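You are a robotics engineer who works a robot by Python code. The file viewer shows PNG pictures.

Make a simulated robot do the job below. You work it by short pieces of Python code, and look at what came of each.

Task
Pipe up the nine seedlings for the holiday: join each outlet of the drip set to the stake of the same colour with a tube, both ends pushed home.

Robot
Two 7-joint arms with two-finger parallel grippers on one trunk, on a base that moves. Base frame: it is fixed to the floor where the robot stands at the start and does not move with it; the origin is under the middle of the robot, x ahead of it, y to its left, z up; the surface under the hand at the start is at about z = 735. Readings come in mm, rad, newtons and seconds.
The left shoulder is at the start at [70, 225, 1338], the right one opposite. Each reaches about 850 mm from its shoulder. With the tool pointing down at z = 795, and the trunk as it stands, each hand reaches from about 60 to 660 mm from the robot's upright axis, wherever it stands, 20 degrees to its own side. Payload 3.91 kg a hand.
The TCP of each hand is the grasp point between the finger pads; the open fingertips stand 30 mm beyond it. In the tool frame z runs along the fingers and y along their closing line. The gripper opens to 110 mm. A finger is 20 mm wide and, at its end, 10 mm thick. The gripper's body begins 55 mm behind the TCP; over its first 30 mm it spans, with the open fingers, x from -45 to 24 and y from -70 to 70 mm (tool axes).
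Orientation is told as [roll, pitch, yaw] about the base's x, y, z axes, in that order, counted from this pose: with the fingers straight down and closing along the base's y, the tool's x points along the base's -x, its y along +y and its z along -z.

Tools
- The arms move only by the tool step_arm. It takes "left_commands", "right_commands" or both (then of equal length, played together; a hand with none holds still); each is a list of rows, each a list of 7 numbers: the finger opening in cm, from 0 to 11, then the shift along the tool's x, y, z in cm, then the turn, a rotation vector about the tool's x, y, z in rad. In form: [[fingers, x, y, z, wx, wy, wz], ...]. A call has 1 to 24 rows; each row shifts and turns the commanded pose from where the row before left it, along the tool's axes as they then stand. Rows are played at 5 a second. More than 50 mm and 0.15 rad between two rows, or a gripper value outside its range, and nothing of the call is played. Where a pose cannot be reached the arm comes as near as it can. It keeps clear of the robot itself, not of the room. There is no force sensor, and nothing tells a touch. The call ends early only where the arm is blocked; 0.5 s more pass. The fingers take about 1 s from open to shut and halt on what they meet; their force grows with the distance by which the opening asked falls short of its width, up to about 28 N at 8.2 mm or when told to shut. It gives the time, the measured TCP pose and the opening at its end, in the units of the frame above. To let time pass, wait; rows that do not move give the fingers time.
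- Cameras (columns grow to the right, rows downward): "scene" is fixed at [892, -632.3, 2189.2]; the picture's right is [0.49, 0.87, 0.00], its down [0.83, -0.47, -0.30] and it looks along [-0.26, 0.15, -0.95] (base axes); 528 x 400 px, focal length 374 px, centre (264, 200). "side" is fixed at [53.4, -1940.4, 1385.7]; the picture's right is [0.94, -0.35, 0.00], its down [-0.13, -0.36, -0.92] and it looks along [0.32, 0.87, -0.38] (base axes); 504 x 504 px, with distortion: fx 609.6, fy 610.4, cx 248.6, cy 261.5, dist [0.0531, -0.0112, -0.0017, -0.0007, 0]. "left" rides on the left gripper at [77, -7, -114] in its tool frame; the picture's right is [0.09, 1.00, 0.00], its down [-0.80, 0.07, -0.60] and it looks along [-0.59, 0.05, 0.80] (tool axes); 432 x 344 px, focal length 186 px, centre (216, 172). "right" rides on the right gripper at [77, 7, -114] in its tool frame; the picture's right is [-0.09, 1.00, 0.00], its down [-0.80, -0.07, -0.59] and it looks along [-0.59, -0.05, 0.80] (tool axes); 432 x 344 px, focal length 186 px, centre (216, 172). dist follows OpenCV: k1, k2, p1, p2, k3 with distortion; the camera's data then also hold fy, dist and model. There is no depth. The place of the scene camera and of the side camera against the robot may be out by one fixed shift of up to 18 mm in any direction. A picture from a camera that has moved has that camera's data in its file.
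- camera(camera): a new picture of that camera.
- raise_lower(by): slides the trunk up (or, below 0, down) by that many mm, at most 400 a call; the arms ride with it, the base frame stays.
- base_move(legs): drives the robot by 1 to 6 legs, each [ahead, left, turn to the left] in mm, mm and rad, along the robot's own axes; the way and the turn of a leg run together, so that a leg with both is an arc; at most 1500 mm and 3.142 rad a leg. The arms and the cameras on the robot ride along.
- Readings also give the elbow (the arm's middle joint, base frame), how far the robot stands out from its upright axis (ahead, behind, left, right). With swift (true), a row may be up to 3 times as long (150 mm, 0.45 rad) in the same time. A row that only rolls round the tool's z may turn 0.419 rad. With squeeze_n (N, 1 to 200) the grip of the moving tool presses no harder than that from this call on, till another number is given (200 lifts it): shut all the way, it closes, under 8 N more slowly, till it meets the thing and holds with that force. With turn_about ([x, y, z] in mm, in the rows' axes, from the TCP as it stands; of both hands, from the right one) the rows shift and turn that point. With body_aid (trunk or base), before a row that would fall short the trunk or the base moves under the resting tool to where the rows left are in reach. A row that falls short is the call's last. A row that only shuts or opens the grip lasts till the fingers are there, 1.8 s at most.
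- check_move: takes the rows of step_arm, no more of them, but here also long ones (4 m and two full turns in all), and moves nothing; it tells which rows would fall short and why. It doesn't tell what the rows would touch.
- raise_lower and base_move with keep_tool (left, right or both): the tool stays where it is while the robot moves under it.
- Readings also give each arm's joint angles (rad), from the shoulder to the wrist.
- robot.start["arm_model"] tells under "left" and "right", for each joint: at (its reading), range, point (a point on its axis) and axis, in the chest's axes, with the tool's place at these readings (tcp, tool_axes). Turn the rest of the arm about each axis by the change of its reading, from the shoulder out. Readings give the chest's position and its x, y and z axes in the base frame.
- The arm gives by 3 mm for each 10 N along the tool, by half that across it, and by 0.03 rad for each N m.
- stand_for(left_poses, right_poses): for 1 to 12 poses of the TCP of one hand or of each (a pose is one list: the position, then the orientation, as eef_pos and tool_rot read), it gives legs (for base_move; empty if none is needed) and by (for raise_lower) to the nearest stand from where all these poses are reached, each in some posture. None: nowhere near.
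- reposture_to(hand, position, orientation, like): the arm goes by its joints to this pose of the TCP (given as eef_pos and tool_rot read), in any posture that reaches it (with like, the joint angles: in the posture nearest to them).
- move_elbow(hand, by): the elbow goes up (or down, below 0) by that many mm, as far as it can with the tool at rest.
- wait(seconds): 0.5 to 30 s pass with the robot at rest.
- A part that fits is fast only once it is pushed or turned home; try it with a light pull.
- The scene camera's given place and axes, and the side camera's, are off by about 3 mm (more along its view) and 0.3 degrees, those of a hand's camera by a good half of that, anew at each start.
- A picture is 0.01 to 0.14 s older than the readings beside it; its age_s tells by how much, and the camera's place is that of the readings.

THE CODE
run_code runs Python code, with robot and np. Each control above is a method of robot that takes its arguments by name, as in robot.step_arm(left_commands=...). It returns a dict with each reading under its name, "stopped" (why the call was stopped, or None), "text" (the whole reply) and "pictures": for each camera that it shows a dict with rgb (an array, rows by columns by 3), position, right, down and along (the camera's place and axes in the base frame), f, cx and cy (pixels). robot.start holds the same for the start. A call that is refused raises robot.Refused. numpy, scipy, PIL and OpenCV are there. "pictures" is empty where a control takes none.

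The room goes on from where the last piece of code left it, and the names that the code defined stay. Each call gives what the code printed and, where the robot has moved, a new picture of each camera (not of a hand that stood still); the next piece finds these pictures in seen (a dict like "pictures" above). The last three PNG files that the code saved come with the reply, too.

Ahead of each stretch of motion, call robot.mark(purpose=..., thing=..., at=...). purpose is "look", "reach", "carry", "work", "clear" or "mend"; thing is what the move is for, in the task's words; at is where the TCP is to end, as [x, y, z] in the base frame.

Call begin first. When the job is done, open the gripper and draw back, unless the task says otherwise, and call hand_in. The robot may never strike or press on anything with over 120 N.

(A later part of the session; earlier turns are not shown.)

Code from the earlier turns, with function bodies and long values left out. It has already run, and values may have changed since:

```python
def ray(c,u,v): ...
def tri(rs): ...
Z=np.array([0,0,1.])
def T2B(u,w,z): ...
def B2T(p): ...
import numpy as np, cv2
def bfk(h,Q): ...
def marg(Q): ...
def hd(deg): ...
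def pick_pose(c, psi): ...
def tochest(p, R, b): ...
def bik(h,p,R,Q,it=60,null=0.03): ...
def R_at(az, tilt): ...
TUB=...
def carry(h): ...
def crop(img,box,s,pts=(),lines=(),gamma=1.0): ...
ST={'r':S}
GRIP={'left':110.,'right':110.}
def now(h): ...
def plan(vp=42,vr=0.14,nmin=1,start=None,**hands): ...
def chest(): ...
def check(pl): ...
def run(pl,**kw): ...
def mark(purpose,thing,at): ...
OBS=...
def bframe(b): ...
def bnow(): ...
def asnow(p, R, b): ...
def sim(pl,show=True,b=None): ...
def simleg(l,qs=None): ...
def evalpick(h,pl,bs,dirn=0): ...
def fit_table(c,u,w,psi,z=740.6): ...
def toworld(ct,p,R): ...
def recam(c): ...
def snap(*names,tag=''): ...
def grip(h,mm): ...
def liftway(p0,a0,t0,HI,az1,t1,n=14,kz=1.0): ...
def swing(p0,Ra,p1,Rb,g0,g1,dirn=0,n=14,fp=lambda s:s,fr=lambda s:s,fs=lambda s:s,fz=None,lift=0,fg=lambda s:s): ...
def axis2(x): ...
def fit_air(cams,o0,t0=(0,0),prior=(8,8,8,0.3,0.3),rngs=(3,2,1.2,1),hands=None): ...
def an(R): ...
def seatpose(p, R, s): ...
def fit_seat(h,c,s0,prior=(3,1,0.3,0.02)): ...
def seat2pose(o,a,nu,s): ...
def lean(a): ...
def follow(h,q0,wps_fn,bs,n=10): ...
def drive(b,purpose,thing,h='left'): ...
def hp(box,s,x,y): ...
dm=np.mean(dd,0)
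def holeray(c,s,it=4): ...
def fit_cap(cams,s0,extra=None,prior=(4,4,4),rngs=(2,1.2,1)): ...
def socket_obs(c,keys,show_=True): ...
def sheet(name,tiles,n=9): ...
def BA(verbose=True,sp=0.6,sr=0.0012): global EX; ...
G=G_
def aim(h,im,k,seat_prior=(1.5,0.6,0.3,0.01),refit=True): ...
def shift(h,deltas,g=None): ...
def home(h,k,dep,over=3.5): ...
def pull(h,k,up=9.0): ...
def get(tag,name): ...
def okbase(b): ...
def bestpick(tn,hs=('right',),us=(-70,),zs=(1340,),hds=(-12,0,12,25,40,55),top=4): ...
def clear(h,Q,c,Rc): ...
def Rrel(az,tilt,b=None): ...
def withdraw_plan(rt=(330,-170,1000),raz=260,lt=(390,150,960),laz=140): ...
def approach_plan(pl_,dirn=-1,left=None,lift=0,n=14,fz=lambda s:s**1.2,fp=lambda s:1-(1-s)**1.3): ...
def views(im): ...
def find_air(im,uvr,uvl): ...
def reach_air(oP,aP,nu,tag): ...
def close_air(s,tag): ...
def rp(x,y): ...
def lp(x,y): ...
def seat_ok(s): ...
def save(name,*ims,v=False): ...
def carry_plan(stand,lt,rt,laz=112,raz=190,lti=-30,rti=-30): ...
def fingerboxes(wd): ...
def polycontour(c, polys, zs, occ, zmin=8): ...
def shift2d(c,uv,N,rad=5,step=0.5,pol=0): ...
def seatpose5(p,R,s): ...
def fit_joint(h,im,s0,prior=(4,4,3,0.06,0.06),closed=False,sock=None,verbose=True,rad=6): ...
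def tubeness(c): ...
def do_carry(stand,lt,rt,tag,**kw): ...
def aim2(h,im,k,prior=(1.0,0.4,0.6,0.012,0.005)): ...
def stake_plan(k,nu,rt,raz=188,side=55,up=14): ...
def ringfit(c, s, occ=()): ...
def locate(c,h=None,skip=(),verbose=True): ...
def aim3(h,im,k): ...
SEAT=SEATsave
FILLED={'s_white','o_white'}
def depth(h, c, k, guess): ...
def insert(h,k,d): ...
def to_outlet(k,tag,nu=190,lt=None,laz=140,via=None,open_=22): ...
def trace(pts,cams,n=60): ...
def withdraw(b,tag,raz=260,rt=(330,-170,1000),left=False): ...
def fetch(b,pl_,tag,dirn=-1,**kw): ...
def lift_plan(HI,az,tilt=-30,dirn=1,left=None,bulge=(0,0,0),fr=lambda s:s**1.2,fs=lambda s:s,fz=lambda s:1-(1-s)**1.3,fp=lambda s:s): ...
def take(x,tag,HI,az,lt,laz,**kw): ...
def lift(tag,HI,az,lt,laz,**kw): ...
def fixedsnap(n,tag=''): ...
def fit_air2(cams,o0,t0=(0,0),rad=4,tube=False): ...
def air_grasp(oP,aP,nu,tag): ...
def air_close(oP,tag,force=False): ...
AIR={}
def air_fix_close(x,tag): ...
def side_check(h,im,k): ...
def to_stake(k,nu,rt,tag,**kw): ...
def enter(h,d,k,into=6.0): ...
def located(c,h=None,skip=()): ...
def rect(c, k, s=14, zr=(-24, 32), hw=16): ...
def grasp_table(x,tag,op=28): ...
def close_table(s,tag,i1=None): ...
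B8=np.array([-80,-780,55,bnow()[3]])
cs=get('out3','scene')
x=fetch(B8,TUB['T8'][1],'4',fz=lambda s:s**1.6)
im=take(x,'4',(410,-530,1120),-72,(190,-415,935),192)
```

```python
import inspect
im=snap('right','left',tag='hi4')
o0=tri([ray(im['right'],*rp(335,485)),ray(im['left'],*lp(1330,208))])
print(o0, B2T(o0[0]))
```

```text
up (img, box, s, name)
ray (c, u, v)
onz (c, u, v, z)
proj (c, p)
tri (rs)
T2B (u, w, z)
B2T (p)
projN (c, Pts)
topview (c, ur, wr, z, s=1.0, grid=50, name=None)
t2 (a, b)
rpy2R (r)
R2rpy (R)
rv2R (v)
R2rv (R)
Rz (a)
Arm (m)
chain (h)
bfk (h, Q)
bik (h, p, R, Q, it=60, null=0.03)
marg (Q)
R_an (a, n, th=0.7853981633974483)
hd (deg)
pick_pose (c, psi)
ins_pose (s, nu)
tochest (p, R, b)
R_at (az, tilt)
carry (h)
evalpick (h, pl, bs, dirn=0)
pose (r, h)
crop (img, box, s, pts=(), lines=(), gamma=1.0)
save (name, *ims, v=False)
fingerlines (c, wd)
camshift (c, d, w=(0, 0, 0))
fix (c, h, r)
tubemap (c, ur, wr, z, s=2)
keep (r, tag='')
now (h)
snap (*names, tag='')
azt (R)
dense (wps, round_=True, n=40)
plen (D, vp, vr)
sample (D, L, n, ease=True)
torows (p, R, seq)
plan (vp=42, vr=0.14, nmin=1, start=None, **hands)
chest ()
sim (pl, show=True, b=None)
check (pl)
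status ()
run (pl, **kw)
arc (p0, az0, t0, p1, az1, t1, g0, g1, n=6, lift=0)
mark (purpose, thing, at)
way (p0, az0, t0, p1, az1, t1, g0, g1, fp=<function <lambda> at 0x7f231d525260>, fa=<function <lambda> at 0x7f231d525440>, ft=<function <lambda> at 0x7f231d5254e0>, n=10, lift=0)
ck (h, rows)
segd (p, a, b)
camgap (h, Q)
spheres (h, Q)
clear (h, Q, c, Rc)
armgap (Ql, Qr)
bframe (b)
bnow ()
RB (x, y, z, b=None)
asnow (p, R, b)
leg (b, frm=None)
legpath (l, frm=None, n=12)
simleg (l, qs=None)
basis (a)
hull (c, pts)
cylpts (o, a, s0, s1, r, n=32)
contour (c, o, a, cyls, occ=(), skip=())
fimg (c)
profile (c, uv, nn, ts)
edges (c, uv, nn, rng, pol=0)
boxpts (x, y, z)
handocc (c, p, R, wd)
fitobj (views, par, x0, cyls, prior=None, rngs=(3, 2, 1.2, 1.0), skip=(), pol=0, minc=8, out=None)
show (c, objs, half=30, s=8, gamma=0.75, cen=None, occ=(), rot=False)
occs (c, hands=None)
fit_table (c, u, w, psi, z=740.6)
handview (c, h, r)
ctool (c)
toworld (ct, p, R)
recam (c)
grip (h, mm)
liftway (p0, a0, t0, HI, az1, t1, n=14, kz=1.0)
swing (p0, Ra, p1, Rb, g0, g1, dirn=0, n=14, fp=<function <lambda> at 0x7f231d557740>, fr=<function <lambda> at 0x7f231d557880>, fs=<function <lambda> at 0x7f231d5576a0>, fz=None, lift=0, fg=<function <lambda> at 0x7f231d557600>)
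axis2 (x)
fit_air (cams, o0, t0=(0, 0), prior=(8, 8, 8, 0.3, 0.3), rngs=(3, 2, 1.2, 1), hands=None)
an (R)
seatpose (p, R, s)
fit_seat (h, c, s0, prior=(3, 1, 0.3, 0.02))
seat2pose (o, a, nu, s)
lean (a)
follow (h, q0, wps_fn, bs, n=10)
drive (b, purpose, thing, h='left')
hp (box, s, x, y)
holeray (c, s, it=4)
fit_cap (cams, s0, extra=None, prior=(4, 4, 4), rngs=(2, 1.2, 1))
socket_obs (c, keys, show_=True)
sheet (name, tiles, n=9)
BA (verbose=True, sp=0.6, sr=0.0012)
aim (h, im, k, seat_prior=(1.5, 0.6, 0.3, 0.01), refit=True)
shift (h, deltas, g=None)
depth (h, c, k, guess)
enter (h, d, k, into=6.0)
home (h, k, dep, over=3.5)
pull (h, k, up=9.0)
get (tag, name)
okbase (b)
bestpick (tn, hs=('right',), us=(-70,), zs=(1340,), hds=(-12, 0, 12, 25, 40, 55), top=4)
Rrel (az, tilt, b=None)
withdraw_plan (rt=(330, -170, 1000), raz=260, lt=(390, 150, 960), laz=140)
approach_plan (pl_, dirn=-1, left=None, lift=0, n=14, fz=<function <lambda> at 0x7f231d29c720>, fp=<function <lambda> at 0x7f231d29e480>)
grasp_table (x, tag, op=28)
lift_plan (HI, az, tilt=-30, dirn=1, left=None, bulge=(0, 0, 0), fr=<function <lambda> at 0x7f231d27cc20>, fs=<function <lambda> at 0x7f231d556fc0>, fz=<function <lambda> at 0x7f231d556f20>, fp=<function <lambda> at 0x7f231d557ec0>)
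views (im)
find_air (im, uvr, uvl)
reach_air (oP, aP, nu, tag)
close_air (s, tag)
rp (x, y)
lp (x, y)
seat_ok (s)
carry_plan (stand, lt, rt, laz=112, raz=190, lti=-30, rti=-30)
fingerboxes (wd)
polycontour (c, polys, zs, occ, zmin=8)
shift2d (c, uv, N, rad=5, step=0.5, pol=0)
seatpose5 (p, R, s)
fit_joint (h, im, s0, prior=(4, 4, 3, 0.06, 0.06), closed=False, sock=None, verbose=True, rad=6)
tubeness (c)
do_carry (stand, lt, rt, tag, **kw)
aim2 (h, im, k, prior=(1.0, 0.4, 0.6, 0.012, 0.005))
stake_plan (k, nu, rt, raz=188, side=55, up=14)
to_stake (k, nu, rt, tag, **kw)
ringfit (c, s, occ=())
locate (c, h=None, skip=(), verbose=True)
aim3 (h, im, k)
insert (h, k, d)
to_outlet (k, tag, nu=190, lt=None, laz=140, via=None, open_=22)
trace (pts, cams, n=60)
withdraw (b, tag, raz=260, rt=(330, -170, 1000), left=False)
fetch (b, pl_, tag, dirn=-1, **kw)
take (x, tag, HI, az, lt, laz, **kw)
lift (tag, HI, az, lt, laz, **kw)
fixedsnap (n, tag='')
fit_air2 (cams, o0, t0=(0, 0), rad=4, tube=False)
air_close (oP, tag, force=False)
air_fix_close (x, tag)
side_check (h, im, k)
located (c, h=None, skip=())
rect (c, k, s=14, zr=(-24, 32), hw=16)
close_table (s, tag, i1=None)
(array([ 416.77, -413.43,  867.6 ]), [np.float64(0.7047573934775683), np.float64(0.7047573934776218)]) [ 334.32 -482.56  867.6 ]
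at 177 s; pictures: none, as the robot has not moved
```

```python
oP,aP,ims=fit_air2([im['right'],im['left'],fixedsnap('side')],o0[0],(0,0),tube=True)
print(oP,aP,B2T(oP))
save('a.png',*ims)
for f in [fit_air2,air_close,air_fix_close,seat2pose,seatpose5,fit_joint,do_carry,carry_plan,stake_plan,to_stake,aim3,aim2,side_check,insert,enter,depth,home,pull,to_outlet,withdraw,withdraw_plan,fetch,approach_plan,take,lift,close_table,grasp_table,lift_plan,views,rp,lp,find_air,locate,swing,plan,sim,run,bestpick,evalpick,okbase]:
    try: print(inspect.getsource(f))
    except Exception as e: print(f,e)
```

```text
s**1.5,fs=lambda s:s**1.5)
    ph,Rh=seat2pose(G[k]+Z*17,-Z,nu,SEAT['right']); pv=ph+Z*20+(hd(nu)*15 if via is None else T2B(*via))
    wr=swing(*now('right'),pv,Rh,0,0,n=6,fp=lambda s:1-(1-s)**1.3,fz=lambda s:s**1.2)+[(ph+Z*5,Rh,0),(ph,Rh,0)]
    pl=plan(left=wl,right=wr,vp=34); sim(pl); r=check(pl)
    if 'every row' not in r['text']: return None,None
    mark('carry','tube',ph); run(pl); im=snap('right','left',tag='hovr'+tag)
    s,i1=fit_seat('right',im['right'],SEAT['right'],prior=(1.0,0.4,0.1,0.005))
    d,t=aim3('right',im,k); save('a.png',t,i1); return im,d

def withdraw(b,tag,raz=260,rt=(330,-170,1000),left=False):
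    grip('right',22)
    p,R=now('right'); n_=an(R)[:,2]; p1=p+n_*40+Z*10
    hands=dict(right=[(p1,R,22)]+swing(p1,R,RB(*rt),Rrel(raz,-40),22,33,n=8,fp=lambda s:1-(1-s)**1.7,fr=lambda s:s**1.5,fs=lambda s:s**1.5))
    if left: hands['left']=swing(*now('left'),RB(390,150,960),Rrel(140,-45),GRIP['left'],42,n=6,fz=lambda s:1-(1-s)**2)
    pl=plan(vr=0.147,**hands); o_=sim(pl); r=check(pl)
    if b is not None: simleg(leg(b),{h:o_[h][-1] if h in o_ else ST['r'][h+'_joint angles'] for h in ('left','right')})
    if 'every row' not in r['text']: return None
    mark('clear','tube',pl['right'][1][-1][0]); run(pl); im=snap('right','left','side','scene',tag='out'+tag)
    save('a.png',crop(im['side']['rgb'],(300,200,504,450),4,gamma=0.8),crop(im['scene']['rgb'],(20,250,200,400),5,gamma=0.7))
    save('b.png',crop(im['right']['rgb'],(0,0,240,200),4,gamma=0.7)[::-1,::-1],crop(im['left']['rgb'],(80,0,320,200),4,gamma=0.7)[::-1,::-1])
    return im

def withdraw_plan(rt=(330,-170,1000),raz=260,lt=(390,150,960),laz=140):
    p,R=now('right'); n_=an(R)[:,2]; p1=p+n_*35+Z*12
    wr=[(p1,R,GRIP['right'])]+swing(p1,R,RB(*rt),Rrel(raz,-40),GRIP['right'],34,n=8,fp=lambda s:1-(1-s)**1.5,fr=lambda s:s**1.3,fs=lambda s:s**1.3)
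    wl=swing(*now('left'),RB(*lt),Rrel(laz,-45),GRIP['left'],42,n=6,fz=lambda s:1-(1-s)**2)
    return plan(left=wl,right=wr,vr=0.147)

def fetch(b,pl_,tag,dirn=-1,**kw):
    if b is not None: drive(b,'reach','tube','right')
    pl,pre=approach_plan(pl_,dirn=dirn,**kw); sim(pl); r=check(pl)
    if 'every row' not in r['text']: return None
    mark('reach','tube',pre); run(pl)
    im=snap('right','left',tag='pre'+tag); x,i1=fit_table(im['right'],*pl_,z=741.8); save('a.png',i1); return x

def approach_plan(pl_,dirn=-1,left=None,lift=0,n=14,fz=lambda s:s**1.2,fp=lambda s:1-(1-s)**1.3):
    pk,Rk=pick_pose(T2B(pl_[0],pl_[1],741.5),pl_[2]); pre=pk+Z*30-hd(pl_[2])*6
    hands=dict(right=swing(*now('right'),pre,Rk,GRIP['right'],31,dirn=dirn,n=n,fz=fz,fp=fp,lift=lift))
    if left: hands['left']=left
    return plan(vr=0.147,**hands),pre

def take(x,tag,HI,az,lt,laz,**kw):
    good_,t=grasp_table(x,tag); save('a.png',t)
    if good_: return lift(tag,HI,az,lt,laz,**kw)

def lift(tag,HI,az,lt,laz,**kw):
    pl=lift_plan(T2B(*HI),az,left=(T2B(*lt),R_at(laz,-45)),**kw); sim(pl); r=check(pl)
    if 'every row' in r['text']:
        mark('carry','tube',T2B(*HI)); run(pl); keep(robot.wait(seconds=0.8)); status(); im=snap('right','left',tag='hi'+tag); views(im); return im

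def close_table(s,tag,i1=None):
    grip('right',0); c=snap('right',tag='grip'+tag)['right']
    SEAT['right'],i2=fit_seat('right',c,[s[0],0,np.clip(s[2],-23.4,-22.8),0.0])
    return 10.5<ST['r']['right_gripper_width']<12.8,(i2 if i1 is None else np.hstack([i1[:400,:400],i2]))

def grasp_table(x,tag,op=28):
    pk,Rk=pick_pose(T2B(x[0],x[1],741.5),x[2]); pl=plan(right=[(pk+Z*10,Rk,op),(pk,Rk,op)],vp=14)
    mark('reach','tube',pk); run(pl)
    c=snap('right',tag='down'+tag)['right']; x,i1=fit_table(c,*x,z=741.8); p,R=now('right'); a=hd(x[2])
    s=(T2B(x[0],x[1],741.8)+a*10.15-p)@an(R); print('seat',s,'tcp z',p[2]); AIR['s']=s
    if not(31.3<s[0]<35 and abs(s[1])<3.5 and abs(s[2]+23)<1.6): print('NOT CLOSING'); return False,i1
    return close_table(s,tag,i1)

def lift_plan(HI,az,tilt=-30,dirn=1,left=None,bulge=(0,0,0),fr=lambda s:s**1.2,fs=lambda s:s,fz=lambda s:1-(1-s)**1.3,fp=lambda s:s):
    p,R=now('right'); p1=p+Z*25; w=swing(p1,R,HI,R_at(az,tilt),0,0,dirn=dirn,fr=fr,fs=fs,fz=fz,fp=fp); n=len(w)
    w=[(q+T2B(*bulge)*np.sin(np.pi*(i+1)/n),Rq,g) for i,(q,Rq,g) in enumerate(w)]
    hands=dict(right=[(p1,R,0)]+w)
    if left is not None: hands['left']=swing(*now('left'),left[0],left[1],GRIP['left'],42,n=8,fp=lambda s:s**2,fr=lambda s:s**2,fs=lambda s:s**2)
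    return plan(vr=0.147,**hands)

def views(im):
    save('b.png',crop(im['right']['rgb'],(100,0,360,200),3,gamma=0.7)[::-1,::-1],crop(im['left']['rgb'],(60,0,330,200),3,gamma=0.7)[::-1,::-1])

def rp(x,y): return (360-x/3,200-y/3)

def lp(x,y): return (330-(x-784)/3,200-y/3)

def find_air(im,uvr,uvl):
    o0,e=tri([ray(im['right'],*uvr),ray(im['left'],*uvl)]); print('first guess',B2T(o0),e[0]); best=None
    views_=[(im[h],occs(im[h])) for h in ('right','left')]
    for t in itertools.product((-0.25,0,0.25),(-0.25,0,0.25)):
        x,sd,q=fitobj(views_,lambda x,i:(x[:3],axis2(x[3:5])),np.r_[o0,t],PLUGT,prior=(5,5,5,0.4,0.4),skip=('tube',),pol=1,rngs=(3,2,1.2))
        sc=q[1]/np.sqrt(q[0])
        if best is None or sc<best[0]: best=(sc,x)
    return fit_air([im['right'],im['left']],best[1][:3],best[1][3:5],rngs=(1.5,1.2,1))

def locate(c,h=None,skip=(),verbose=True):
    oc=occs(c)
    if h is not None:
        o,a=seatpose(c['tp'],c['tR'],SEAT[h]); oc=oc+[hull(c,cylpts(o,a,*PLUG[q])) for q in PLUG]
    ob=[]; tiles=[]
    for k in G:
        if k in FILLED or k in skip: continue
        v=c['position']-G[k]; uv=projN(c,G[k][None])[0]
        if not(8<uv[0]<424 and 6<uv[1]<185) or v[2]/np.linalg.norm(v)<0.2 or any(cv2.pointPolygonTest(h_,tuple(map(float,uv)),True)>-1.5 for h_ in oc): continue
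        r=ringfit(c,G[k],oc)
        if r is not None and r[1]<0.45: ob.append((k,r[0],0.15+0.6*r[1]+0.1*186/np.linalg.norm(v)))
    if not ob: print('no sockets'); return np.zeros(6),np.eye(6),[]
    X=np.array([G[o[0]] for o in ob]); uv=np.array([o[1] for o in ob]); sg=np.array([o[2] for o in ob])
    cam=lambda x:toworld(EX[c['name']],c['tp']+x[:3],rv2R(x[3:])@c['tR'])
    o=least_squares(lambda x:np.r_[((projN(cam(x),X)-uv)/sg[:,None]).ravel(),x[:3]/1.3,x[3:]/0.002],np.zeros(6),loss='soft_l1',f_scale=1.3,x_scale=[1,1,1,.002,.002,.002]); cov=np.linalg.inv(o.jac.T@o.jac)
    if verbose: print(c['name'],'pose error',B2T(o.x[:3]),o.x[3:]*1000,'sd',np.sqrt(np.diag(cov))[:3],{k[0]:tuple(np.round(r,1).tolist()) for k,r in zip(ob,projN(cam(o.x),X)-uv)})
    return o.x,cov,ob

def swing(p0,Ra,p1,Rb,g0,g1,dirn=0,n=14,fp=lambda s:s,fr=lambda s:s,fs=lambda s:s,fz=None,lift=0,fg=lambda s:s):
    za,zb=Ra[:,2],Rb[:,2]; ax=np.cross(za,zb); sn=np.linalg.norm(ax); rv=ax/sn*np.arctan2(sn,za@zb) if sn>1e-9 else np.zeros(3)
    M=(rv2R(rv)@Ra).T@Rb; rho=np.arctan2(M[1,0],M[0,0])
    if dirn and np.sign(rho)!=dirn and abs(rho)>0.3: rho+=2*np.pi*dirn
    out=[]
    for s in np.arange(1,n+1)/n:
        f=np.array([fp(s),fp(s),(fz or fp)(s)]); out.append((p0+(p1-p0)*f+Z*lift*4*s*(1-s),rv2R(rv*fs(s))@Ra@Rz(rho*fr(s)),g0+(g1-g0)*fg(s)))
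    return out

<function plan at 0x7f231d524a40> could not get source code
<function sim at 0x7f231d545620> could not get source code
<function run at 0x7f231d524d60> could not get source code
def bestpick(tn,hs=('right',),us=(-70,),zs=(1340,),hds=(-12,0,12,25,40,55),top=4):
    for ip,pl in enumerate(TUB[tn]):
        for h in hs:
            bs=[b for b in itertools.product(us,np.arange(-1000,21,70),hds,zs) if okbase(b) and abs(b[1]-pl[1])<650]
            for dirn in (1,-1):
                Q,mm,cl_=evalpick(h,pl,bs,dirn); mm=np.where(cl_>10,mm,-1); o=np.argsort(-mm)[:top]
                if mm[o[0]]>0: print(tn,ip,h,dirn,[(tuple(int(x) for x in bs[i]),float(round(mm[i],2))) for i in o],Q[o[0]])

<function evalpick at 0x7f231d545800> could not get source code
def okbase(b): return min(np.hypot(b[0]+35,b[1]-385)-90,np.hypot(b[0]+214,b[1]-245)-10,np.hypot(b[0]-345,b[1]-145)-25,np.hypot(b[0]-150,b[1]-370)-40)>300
at 177 s; pictures: a.png
```

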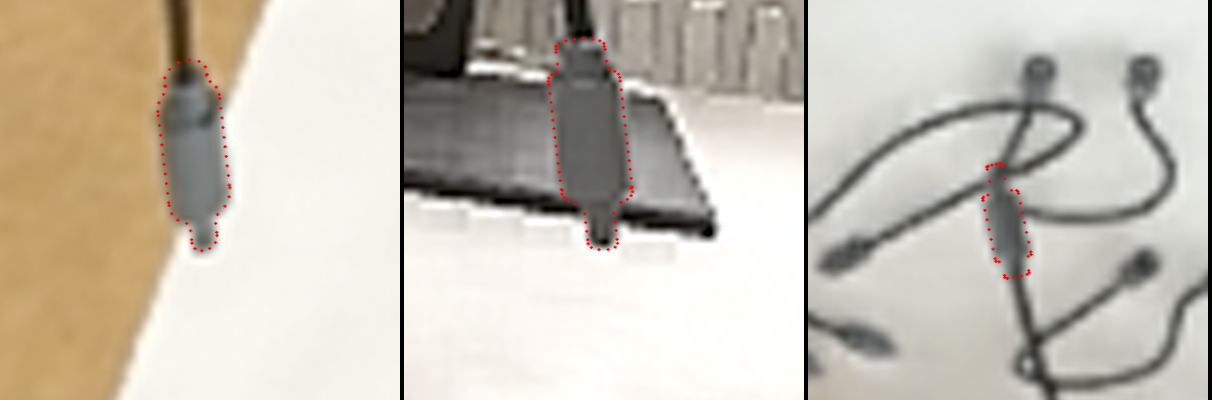

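```python
print(oP,aP,B2T(oP))
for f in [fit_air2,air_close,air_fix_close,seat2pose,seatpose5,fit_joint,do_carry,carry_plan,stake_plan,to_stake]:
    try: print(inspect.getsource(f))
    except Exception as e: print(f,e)
```

```text
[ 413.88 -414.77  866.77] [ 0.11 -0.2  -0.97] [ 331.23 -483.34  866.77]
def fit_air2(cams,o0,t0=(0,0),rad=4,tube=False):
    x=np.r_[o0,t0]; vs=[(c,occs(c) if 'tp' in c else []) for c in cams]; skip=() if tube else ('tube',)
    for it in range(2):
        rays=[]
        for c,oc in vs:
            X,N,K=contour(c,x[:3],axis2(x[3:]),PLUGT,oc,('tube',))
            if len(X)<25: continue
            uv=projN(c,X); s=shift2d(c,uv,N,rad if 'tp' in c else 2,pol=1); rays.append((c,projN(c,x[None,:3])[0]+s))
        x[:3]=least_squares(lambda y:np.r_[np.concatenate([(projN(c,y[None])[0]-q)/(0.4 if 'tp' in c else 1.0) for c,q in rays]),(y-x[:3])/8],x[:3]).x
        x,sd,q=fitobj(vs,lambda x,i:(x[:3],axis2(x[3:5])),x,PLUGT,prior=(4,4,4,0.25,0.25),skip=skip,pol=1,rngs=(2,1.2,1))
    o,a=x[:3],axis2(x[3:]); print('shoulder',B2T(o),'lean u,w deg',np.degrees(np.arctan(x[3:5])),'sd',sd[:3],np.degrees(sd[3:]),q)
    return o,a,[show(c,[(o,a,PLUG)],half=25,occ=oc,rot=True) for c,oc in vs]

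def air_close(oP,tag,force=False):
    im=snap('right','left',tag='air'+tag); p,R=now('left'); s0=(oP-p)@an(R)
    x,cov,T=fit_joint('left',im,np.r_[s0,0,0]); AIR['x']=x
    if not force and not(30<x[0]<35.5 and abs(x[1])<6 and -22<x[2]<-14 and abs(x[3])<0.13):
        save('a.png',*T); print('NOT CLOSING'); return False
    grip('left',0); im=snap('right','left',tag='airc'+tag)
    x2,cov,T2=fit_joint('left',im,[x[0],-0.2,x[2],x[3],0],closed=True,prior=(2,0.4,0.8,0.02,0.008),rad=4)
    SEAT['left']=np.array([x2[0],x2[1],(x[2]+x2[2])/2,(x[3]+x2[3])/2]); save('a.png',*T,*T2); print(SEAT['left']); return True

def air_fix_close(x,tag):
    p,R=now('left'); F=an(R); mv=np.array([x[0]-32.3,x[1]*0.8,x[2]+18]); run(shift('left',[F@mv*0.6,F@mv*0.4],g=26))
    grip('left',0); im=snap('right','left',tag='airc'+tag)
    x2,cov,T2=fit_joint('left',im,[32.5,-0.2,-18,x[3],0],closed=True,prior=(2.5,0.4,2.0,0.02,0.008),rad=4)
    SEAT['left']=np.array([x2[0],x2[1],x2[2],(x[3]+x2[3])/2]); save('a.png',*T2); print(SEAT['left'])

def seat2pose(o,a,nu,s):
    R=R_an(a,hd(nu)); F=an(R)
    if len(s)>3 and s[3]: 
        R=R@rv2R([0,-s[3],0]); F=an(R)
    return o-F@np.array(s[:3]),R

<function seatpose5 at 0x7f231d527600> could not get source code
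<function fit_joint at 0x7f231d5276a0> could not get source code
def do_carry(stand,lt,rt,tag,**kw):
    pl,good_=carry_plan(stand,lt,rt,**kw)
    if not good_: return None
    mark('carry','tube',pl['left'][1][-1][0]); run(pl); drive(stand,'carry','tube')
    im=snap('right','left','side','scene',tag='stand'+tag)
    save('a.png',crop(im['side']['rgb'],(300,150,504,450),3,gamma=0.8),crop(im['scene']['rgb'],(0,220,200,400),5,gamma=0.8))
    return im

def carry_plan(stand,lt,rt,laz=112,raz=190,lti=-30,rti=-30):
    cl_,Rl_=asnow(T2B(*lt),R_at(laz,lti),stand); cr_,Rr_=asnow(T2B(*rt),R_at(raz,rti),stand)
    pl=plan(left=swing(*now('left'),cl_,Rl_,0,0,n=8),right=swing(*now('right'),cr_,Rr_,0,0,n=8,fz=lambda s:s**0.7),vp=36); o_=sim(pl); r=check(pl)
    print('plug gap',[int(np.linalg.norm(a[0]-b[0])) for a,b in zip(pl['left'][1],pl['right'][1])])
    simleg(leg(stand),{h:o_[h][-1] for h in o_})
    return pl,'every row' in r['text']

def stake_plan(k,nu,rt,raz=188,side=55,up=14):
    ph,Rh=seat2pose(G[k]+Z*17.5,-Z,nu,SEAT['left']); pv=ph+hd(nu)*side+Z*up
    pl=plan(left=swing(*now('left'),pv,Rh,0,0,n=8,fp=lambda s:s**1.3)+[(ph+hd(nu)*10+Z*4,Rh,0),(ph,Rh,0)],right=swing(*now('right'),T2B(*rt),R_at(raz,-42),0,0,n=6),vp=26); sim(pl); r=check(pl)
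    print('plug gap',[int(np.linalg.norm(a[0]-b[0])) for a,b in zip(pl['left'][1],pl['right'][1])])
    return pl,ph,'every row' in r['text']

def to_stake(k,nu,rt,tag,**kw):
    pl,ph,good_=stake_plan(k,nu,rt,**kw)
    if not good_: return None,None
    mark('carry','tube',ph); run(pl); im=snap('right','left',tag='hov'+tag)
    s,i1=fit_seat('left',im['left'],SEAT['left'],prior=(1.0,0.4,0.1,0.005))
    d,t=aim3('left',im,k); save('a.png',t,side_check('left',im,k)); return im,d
at 177 s; pictures: none, as the robot has not moved
```

```python
def air_grasp(oP,aP,nu,tag,aim_=(30.0,-2.5,-19.3)):
    pg,Rg=seat2pose(oP,aP,nu,list(aim_)); n_=an(Rg)[:,2]
    pl=plan(left=swing(*now('left'),pg+n_*40,Rg,GRIP['left'],40,n=6)+[(pg,Rg,36)],vp=32); sim(pl); r=check(pl)
    if 'every row' not in r['text']: return False
    mark('reach','tube',pg); run(pl); return air_close(oP,tag)
good4=air_grasp(oP,aP,190,'4'); print(good4)
```

```text
left 6 rows; err 0.0 margin 0.62 camgap 131 q [ 0.37  0.24 -0.99  1.51 -0.37 -0.59  0.84] near {}
arm gap 156
every row is in reach
left off [-2.05 -2.02 -0.74] rot 0.007
left seat [ 32.99  -4.91 -17.21] lean n,y [2.33 0.46] sd [0.17 0.09 0.4 ] shift [ 1.76 -1.96  4.81] {'p1': (122, 0.44), 'f2': (49, 0.36), 'p2': (19, 0.33)}
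left width 11.8 None
left seat [ 33.52  -0.41 -17.58] lean n,y [ 1.92 -0.34] sd [0.23 0.11 0.4 ] shift [ 0.47 -0.34  1.86] {'p1': (51, 0.36), 'f2': (26, 0.41), 'p2': (15, 0.23)}
[ 33.52  -0.41 -17.39   0.04]
True
at 181 s; pictures: scene, left, side, a.png
```

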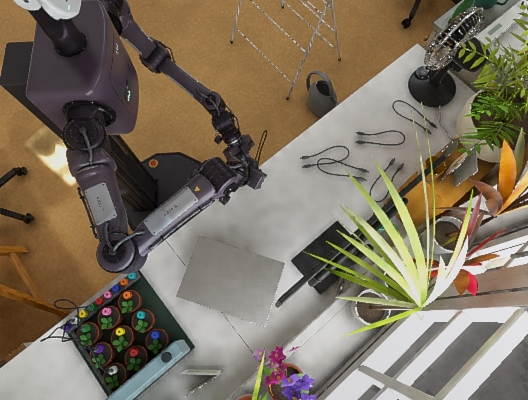

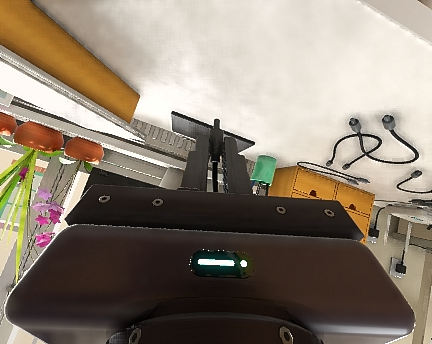

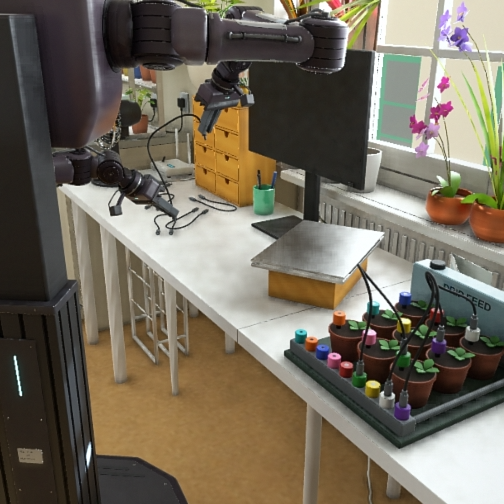

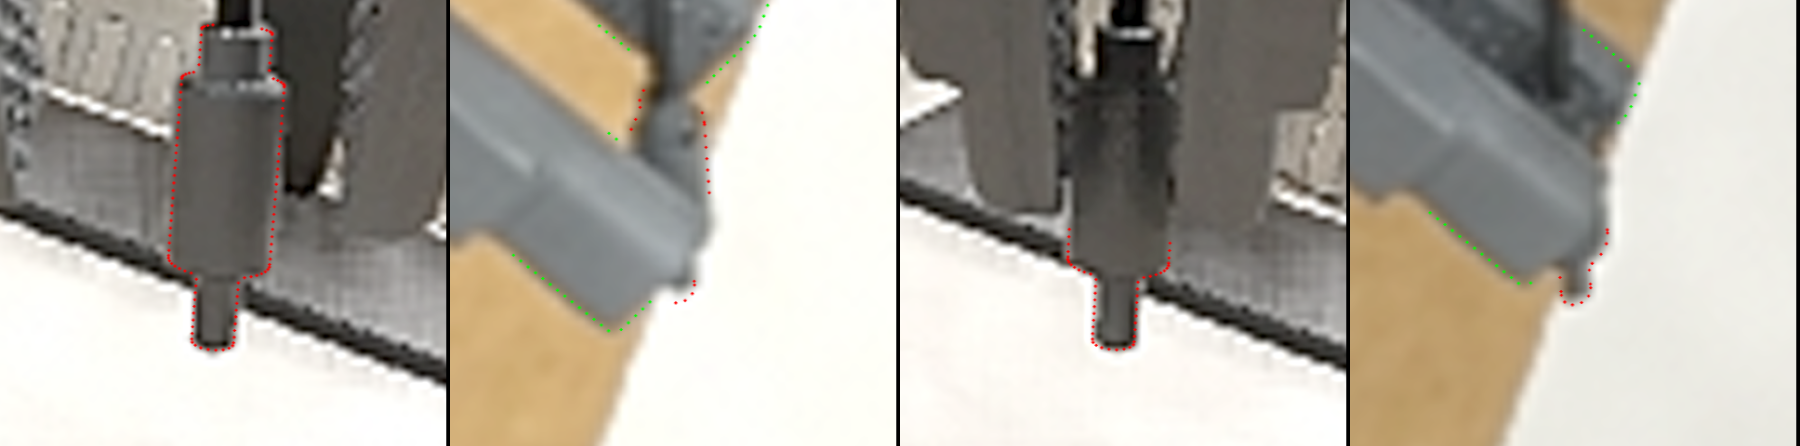

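```python
for k in G: print(k,B2T(G[k]).round(1), k in FILLED)
print(bnow())
STAND=np.array([-90,-1050,-12,bnow()[3]])
pl,g_=carry_plan(STAND,(440,-1150,1000),(262,-1300,1040),laz=105,raz=188)
sc=fixedsnap('scene'); sd_=fixedsnap('side')
save('a.png',crop(sc['rgb'],(40,260,200,400),7,gamma=0.8),crop(sd_['rgb'],(280,240,504,450),4,gamma=0.8))
```

```text
o_teal [  334.8 -1062.1   794.3] False
o_orange [  334.8 -1097.2   794.3] False
o_blue [  334.9 -1132.3   794.3] False
o_pink [  334.8 -1167.4   794.3] False
o_red [  334.9 -1202.6   794.3] False
o_green [  334.9 -1237.6   794.3] True
o_yellow [  334.9 -1272.7   794.3] False
o_white [  334.9 -1307.9   794.3] True
o_purple [  334.9 -1342.9   794.3] True
s_orange [  393.5 -1105.1   839. ] False
s_pink [  393.6 -1190.9   839. ] False
s_green [  393.7 -1276.9   838.9] True
s_teal [  479.4 -1105.1   839. ] False
s_yellow [  479.5 -1191.    839. ] False
s_purple [  479.4 -1276.6   838.9] True
s_blue [  565.3 -1105.1   838.9] False
s_red [  565.4 -1190.8   839. ] False
s_white [  565.4 -1276.8   839. ] True
[ -69.86 -780.25   53.55 1337.  ]
left 7 rows; err 0.0 margin 0.14 camgap 136 q [ 0.78  0.37 -0.75  1.48 -1.33 -0.58  1.02] near {}
right 7 rows; err 0.0 margin 0.11 camgap 161 q [ 1.38  1.2  -1.64  2.4  -1.03 -0.6   2.24] near {}
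arm gap 114
every row is in reach
plug gap [236, 214, 204, 204, 214, 227, 236]
left {'tubes': 36}
right {'tubes': 3}
leg [-120.99 -258.96   -1.14] u range -90.0 -40.0 end [  -90. -1050.   -12.  1337.]
at 181 s; pictures: scene, side, a.png
```

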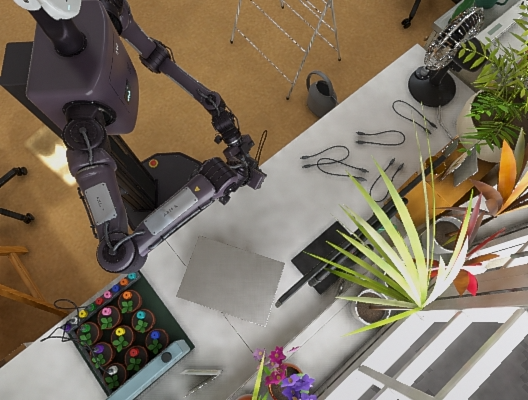

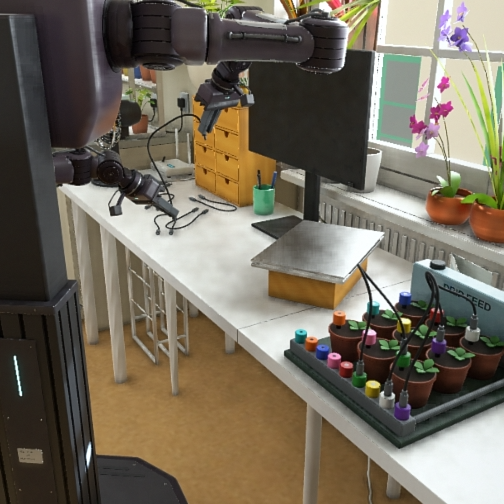

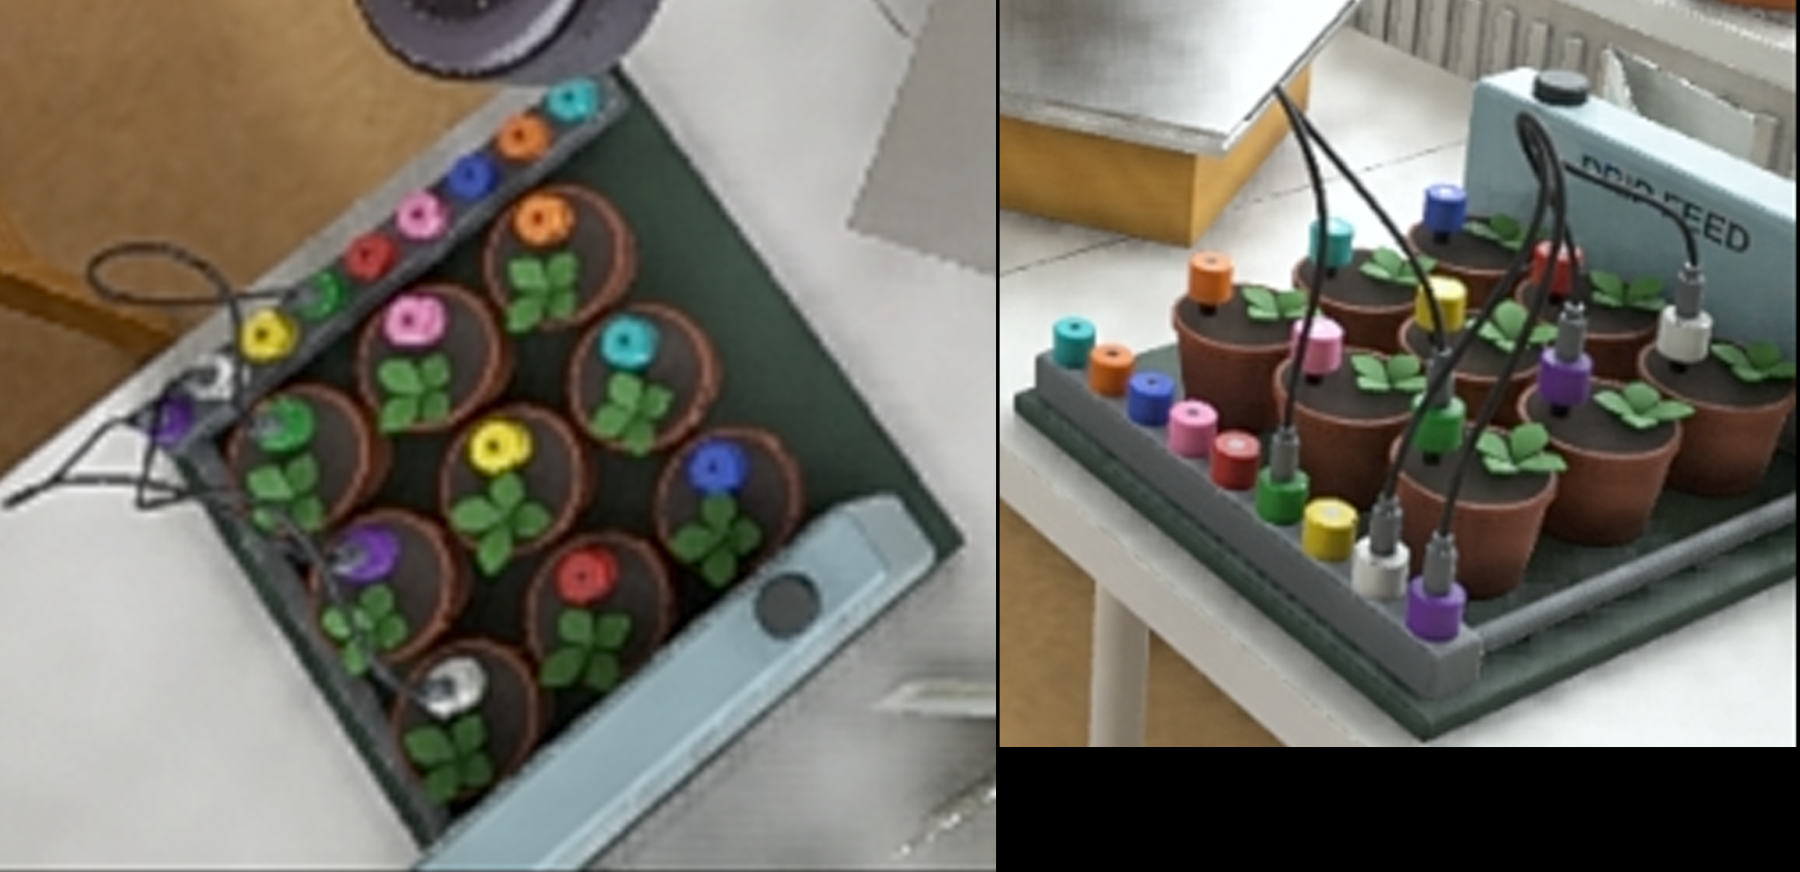

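```python
def pairsim(stand,lt,rt,laz,raz,col,nu1,hov,nu2,raz2=186,side=50):
    cl_,Rl_=asnow(T2B(*lt),R_at(laz,-30),stand); cr_,Rr_=asnow(T2B(*rt),R_at(raz,-30),stand)
    ph,Rh=seat2pose(G['s_'+col]+Z*17.5,-Z,nu1,SEAT['left']); ph,Rh=asnow(ph,Rh,stand)
    pr,Rr=asnow(T2B(*hov),R_at(raz2,-42),stand)
    po,Ro=seat2pose(G['o_'+col]+Z*17,-Z,nu2,SEAT['right']); po,Ro=asnow(po,Ro,stand)
    pl=plan(left=swing(*now('left'),cl_,Rl_,0,0,n=8),right=swing(*now('right'),cr_,Rr_,0,0,n=8,fz=lambda s:s**0.7),vp=36)
    o_=sim(pl,show=False)
    out=[]
    for h,segs in (('left',[(cl_,Rl_),(ph,Rh)]),('right',[(cr_,Rr_),(pr,Rr),(po,Ro)])):
        q=np.array(o_[h][-1]); ms=[marg(np.array(o_[h])).min()]
        out.append((h,np.round(ms,2)))
    return out
print(chest(), )
for st in ([-90,-1050,-12],[-120,-1050,-12],[-120,-1080,-12],[-130,-1040,-18]):
    st=np.array(st+[bnow()[3]]); print(st)
    carry_plan(st,(440,-1150,1000),(262,-1300,1030),laz=105,raz=188)
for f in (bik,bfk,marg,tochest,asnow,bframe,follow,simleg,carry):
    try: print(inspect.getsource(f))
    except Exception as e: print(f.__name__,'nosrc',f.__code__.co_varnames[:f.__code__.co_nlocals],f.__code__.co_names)
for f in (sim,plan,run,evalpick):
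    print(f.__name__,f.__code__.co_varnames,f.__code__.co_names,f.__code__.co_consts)
```

```text
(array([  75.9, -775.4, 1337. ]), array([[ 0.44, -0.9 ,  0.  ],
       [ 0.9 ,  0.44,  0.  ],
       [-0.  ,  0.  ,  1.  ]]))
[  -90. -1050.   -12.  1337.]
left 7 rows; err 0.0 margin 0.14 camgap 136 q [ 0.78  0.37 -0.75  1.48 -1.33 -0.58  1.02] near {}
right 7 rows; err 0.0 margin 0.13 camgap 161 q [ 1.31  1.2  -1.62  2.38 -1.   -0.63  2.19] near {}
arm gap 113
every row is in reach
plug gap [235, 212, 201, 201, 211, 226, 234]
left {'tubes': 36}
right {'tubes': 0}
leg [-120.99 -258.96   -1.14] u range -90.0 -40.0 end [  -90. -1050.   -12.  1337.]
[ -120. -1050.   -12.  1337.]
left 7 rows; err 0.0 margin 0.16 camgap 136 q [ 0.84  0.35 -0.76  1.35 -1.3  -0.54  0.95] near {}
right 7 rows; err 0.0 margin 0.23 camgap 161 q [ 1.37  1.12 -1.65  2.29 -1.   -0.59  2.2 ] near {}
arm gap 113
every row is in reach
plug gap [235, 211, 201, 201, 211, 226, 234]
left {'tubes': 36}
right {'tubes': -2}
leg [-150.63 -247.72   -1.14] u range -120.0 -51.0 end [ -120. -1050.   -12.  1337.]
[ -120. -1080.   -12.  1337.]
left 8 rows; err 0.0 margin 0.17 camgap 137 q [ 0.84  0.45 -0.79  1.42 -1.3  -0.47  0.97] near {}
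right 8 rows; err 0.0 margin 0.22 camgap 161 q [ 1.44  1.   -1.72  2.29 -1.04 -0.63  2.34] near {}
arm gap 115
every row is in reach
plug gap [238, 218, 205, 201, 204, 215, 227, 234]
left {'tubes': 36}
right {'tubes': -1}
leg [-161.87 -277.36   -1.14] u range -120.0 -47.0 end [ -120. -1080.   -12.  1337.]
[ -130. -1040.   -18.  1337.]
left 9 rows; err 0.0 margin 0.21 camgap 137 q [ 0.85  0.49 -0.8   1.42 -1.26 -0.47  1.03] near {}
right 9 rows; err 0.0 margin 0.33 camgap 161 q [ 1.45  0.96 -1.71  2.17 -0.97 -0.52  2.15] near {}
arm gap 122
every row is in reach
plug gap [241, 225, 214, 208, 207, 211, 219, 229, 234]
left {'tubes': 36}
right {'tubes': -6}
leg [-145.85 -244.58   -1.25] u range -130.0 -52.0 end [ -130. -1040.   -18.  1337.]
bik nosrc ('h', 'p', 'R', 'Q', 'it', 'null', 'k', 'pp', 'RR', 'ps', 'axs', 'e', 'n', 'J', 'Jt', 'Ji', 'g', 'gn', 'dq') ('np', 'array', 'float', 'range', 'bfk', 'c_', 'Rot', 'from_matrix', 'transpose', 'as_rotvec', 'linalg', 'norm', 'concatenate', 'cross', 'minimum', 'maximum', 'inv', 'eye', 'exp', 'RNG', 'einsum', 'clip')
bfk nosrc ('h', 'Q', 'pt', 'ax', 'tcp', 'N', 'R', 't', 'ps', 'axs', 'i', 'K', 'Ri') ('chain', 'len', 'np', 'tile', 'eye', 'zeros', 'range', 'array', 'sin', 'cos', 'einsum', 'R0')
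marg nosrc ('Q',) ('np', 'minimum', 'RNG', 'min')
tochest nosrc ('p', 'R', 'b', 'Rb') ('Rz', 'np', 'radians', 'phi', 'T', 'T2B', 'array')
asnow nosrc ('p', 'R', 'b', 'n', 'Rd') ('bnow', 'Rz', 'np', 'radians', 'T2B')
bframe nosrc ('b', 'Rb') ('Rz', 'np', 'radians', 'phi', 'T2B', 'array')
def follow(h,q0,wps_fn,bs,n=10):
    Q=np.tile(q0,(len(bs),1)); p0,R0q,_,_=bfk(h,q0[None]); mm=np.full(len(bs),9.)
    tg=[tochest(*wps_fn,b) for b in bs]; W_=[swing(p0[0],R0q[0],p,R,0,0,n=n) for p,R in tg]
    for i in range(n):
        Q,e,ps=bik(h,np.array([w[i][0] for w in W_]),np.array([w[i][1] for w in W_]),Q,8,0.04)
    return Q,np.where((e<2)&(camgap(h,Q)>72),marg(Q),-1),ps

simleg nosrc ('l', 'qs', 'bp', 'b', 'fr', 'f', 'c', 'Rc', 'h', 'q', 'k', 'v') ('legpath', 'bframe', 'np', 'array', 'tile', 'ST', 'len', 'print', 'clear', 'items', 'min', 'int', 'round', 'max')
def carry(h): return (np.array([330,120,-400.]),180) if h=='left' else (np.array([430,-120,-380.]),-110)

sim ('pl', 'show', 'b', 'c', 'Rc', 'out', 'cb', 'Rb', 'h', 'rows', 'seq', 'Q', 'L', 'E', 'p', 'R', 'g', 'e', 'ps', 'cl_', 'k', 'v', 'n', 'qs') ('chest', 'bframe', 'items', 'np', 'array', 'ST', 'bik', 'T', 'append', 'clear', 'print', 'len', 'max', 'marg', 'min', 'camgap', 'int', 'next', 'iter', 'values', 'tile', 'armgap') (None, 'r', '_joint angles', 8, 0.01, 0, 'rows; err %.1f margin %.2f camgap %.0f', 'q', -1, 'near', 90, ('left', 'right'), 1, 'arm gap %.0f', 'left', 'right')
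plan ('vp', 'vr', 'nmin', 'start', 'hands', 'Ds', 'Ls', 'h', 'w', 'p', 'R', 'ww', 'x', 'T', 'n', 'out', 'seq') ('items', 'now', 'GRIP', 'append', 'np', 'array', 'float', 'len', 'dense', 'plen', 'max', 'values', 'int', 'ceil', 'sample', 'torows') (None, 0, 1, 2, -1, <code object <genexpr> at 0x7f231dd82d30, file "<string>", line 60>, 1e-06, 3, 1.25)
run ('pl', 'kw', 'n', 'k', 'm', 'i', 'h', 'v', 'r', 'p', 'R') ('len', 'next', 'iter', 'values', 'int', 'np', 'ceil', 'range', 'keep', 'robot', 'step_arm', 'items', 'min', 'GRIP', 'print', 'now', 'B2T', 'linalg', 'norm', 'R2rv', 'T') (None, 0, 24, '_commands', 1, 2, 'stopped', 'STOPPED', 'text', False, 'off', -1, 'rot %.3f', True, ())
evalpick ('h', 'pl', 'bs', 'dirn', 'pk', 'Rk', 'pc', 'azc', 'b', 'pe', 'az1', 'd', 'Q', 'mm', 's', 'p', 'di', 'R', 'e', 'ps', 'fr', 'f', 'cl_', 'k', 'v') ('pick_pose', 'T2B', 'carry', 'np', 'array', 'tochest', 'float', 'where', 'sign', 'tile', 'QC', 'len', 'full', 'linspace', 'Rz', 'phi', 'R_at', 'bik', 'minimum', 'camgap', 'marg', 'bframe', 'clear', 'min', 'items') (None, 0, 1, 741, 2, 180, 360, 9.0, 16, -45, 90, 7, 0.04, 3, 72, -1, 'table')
at 181 s; pictures: scene, side
```

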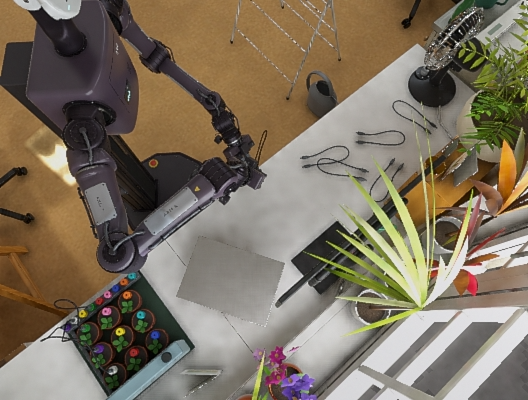

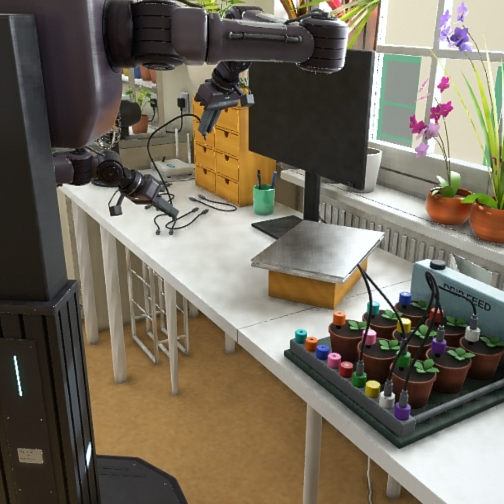

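```python
STAND=np.array([-110,-1050,-12,bnow()[3]])
im=do_carry(STAND,(440,-1150,1010),(265,-1295,1060),'4',laz=105,raz=188)
```

```text
left 7 rows; err 0.0 margin 0.12 camgap 136 q [ 0.83  0.35 -0.74  1.41 -1.34 -0.56  1.  ] near {}
right 7 rows; err 0.0 margin 0.16 camgap 161 q [ 1.47  1.12 -1.64  2.35 -1.11 -0.53  2.32] near {}
arm gap 114
every row is in reach
plug gap [236, 216, 206, 205, 213, 225, 232]
left {'tubes': 36}
right {'tubes': 18}
leg [-140.75 -251.47   -1.14] u range -110.0 -48.0 end [ -110. -1050.   -12.  1337.]
left off [-0.25  0.53  0.9 ] rot 0.006
right off [-0.03  1.07  2.4 ] rot 0.007
None
left [  444.69 -1148.86  1009.7 ] az,tilt [105.83 -30.02] w 11.7 q [ 0.75  0.28 -0.6   1.41 -1.41 -0.67  0.95] elb [ 226.36 -816.63 1136.1 ]
right [  273.02 -1296.71  1060.5 ] az,tilt [-170.92  -30.31] w 11.5 q [ 1.19  1.13 -1.33  2.36 -1.21 -0.57  2.28] elb [    1.27 -1569.49  1286.7 ]
base [ -106.72 -1055.45] -11.3 chest [ -102.08 -1056.72  1336.3 ] t 186.6
at 187 s; pictures: scene, right, left, side, a.png
```

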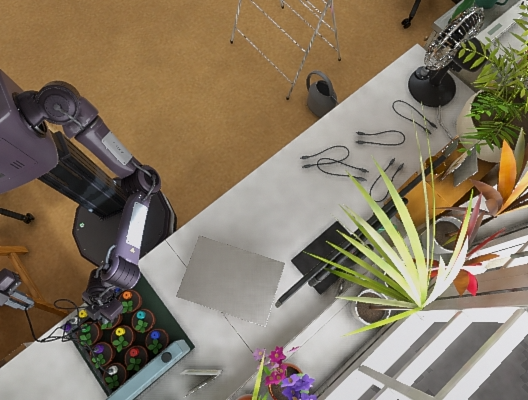

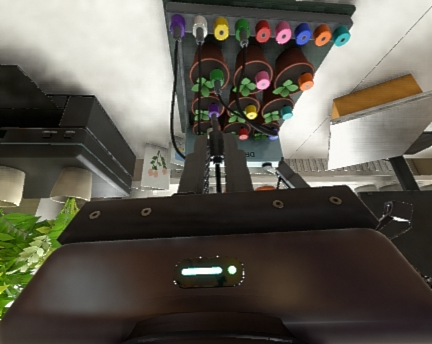

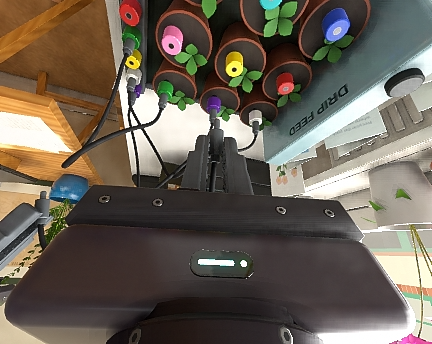

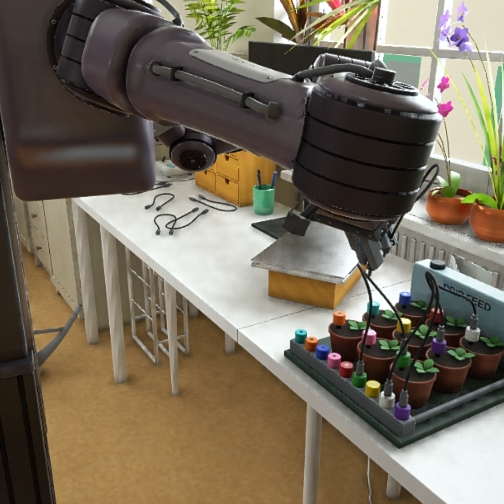

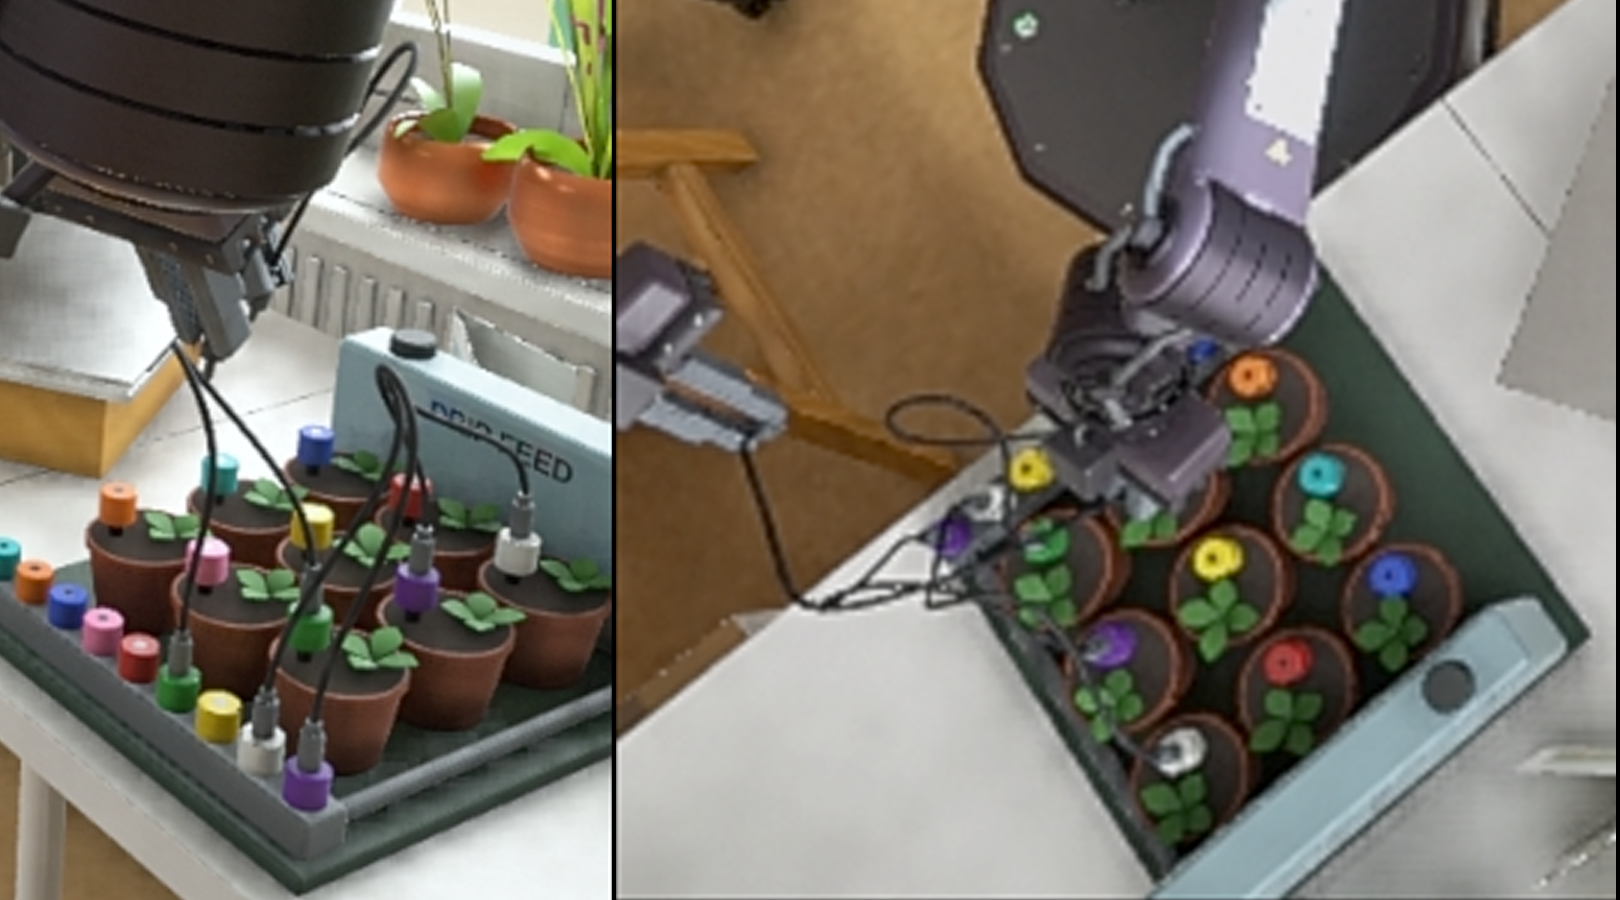

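```python
k='s_yellow'
im,d=to_stake(k,102,(275,-1296,980),'4',raz=190,side=35)
```

```text
left 7 rows; err 0.0 margin 0.16 camgap 140 q [ 0.72  0.32 -0.89  1.04 -0.81 -0.12  0.47] near {'set': 70, 'tubes': 13, 'laptop': 77}
right 7 rows; err 0.0 margin 0.17 camgap 152 q [ 0.79  1.25 -1.46  2.28 -0.27 -0.77  1.49] near {'tubes': 21}
arm gap 146
every row is in reach
plug gap [236, 243, 251, 259, 262, 256, 252]
left off [0.68 0.2  0.67] rot 0.004
right off [-1.44  0.    1.2 ] rot 0.008
left seat a,y,n [ 33.74  -0.33 -17.39] lean 2.1 sd [0.2  0.11 0.1 ] (49, 0.4534527184216676)
left pose error [ 0.07 -1.2  -1.04] [ 2.48 -1.49 -3.27] sd [0.17 0.15 0.16] {'o_red': (0.2, -0.7), 'o_yellow': (-0.1, -0.3), 's_pink': (-0.1, 0.4), 's_teal': (0.1, 0.2), 's_yellow': (0.0, 0.2), 's_blue': (-0.2, -0.1), 's_red': (0.3, -0.0)}
tip to hole: y -0.56 n 1.04 down 7.09 axis lean [0.14 0.16]
two-view: seat [ 33.86  -0.32 -17.7 ] y -0.68 n 2.18 down 6.60
at 189 s; pictures: scene, right, left, side, a.png
```

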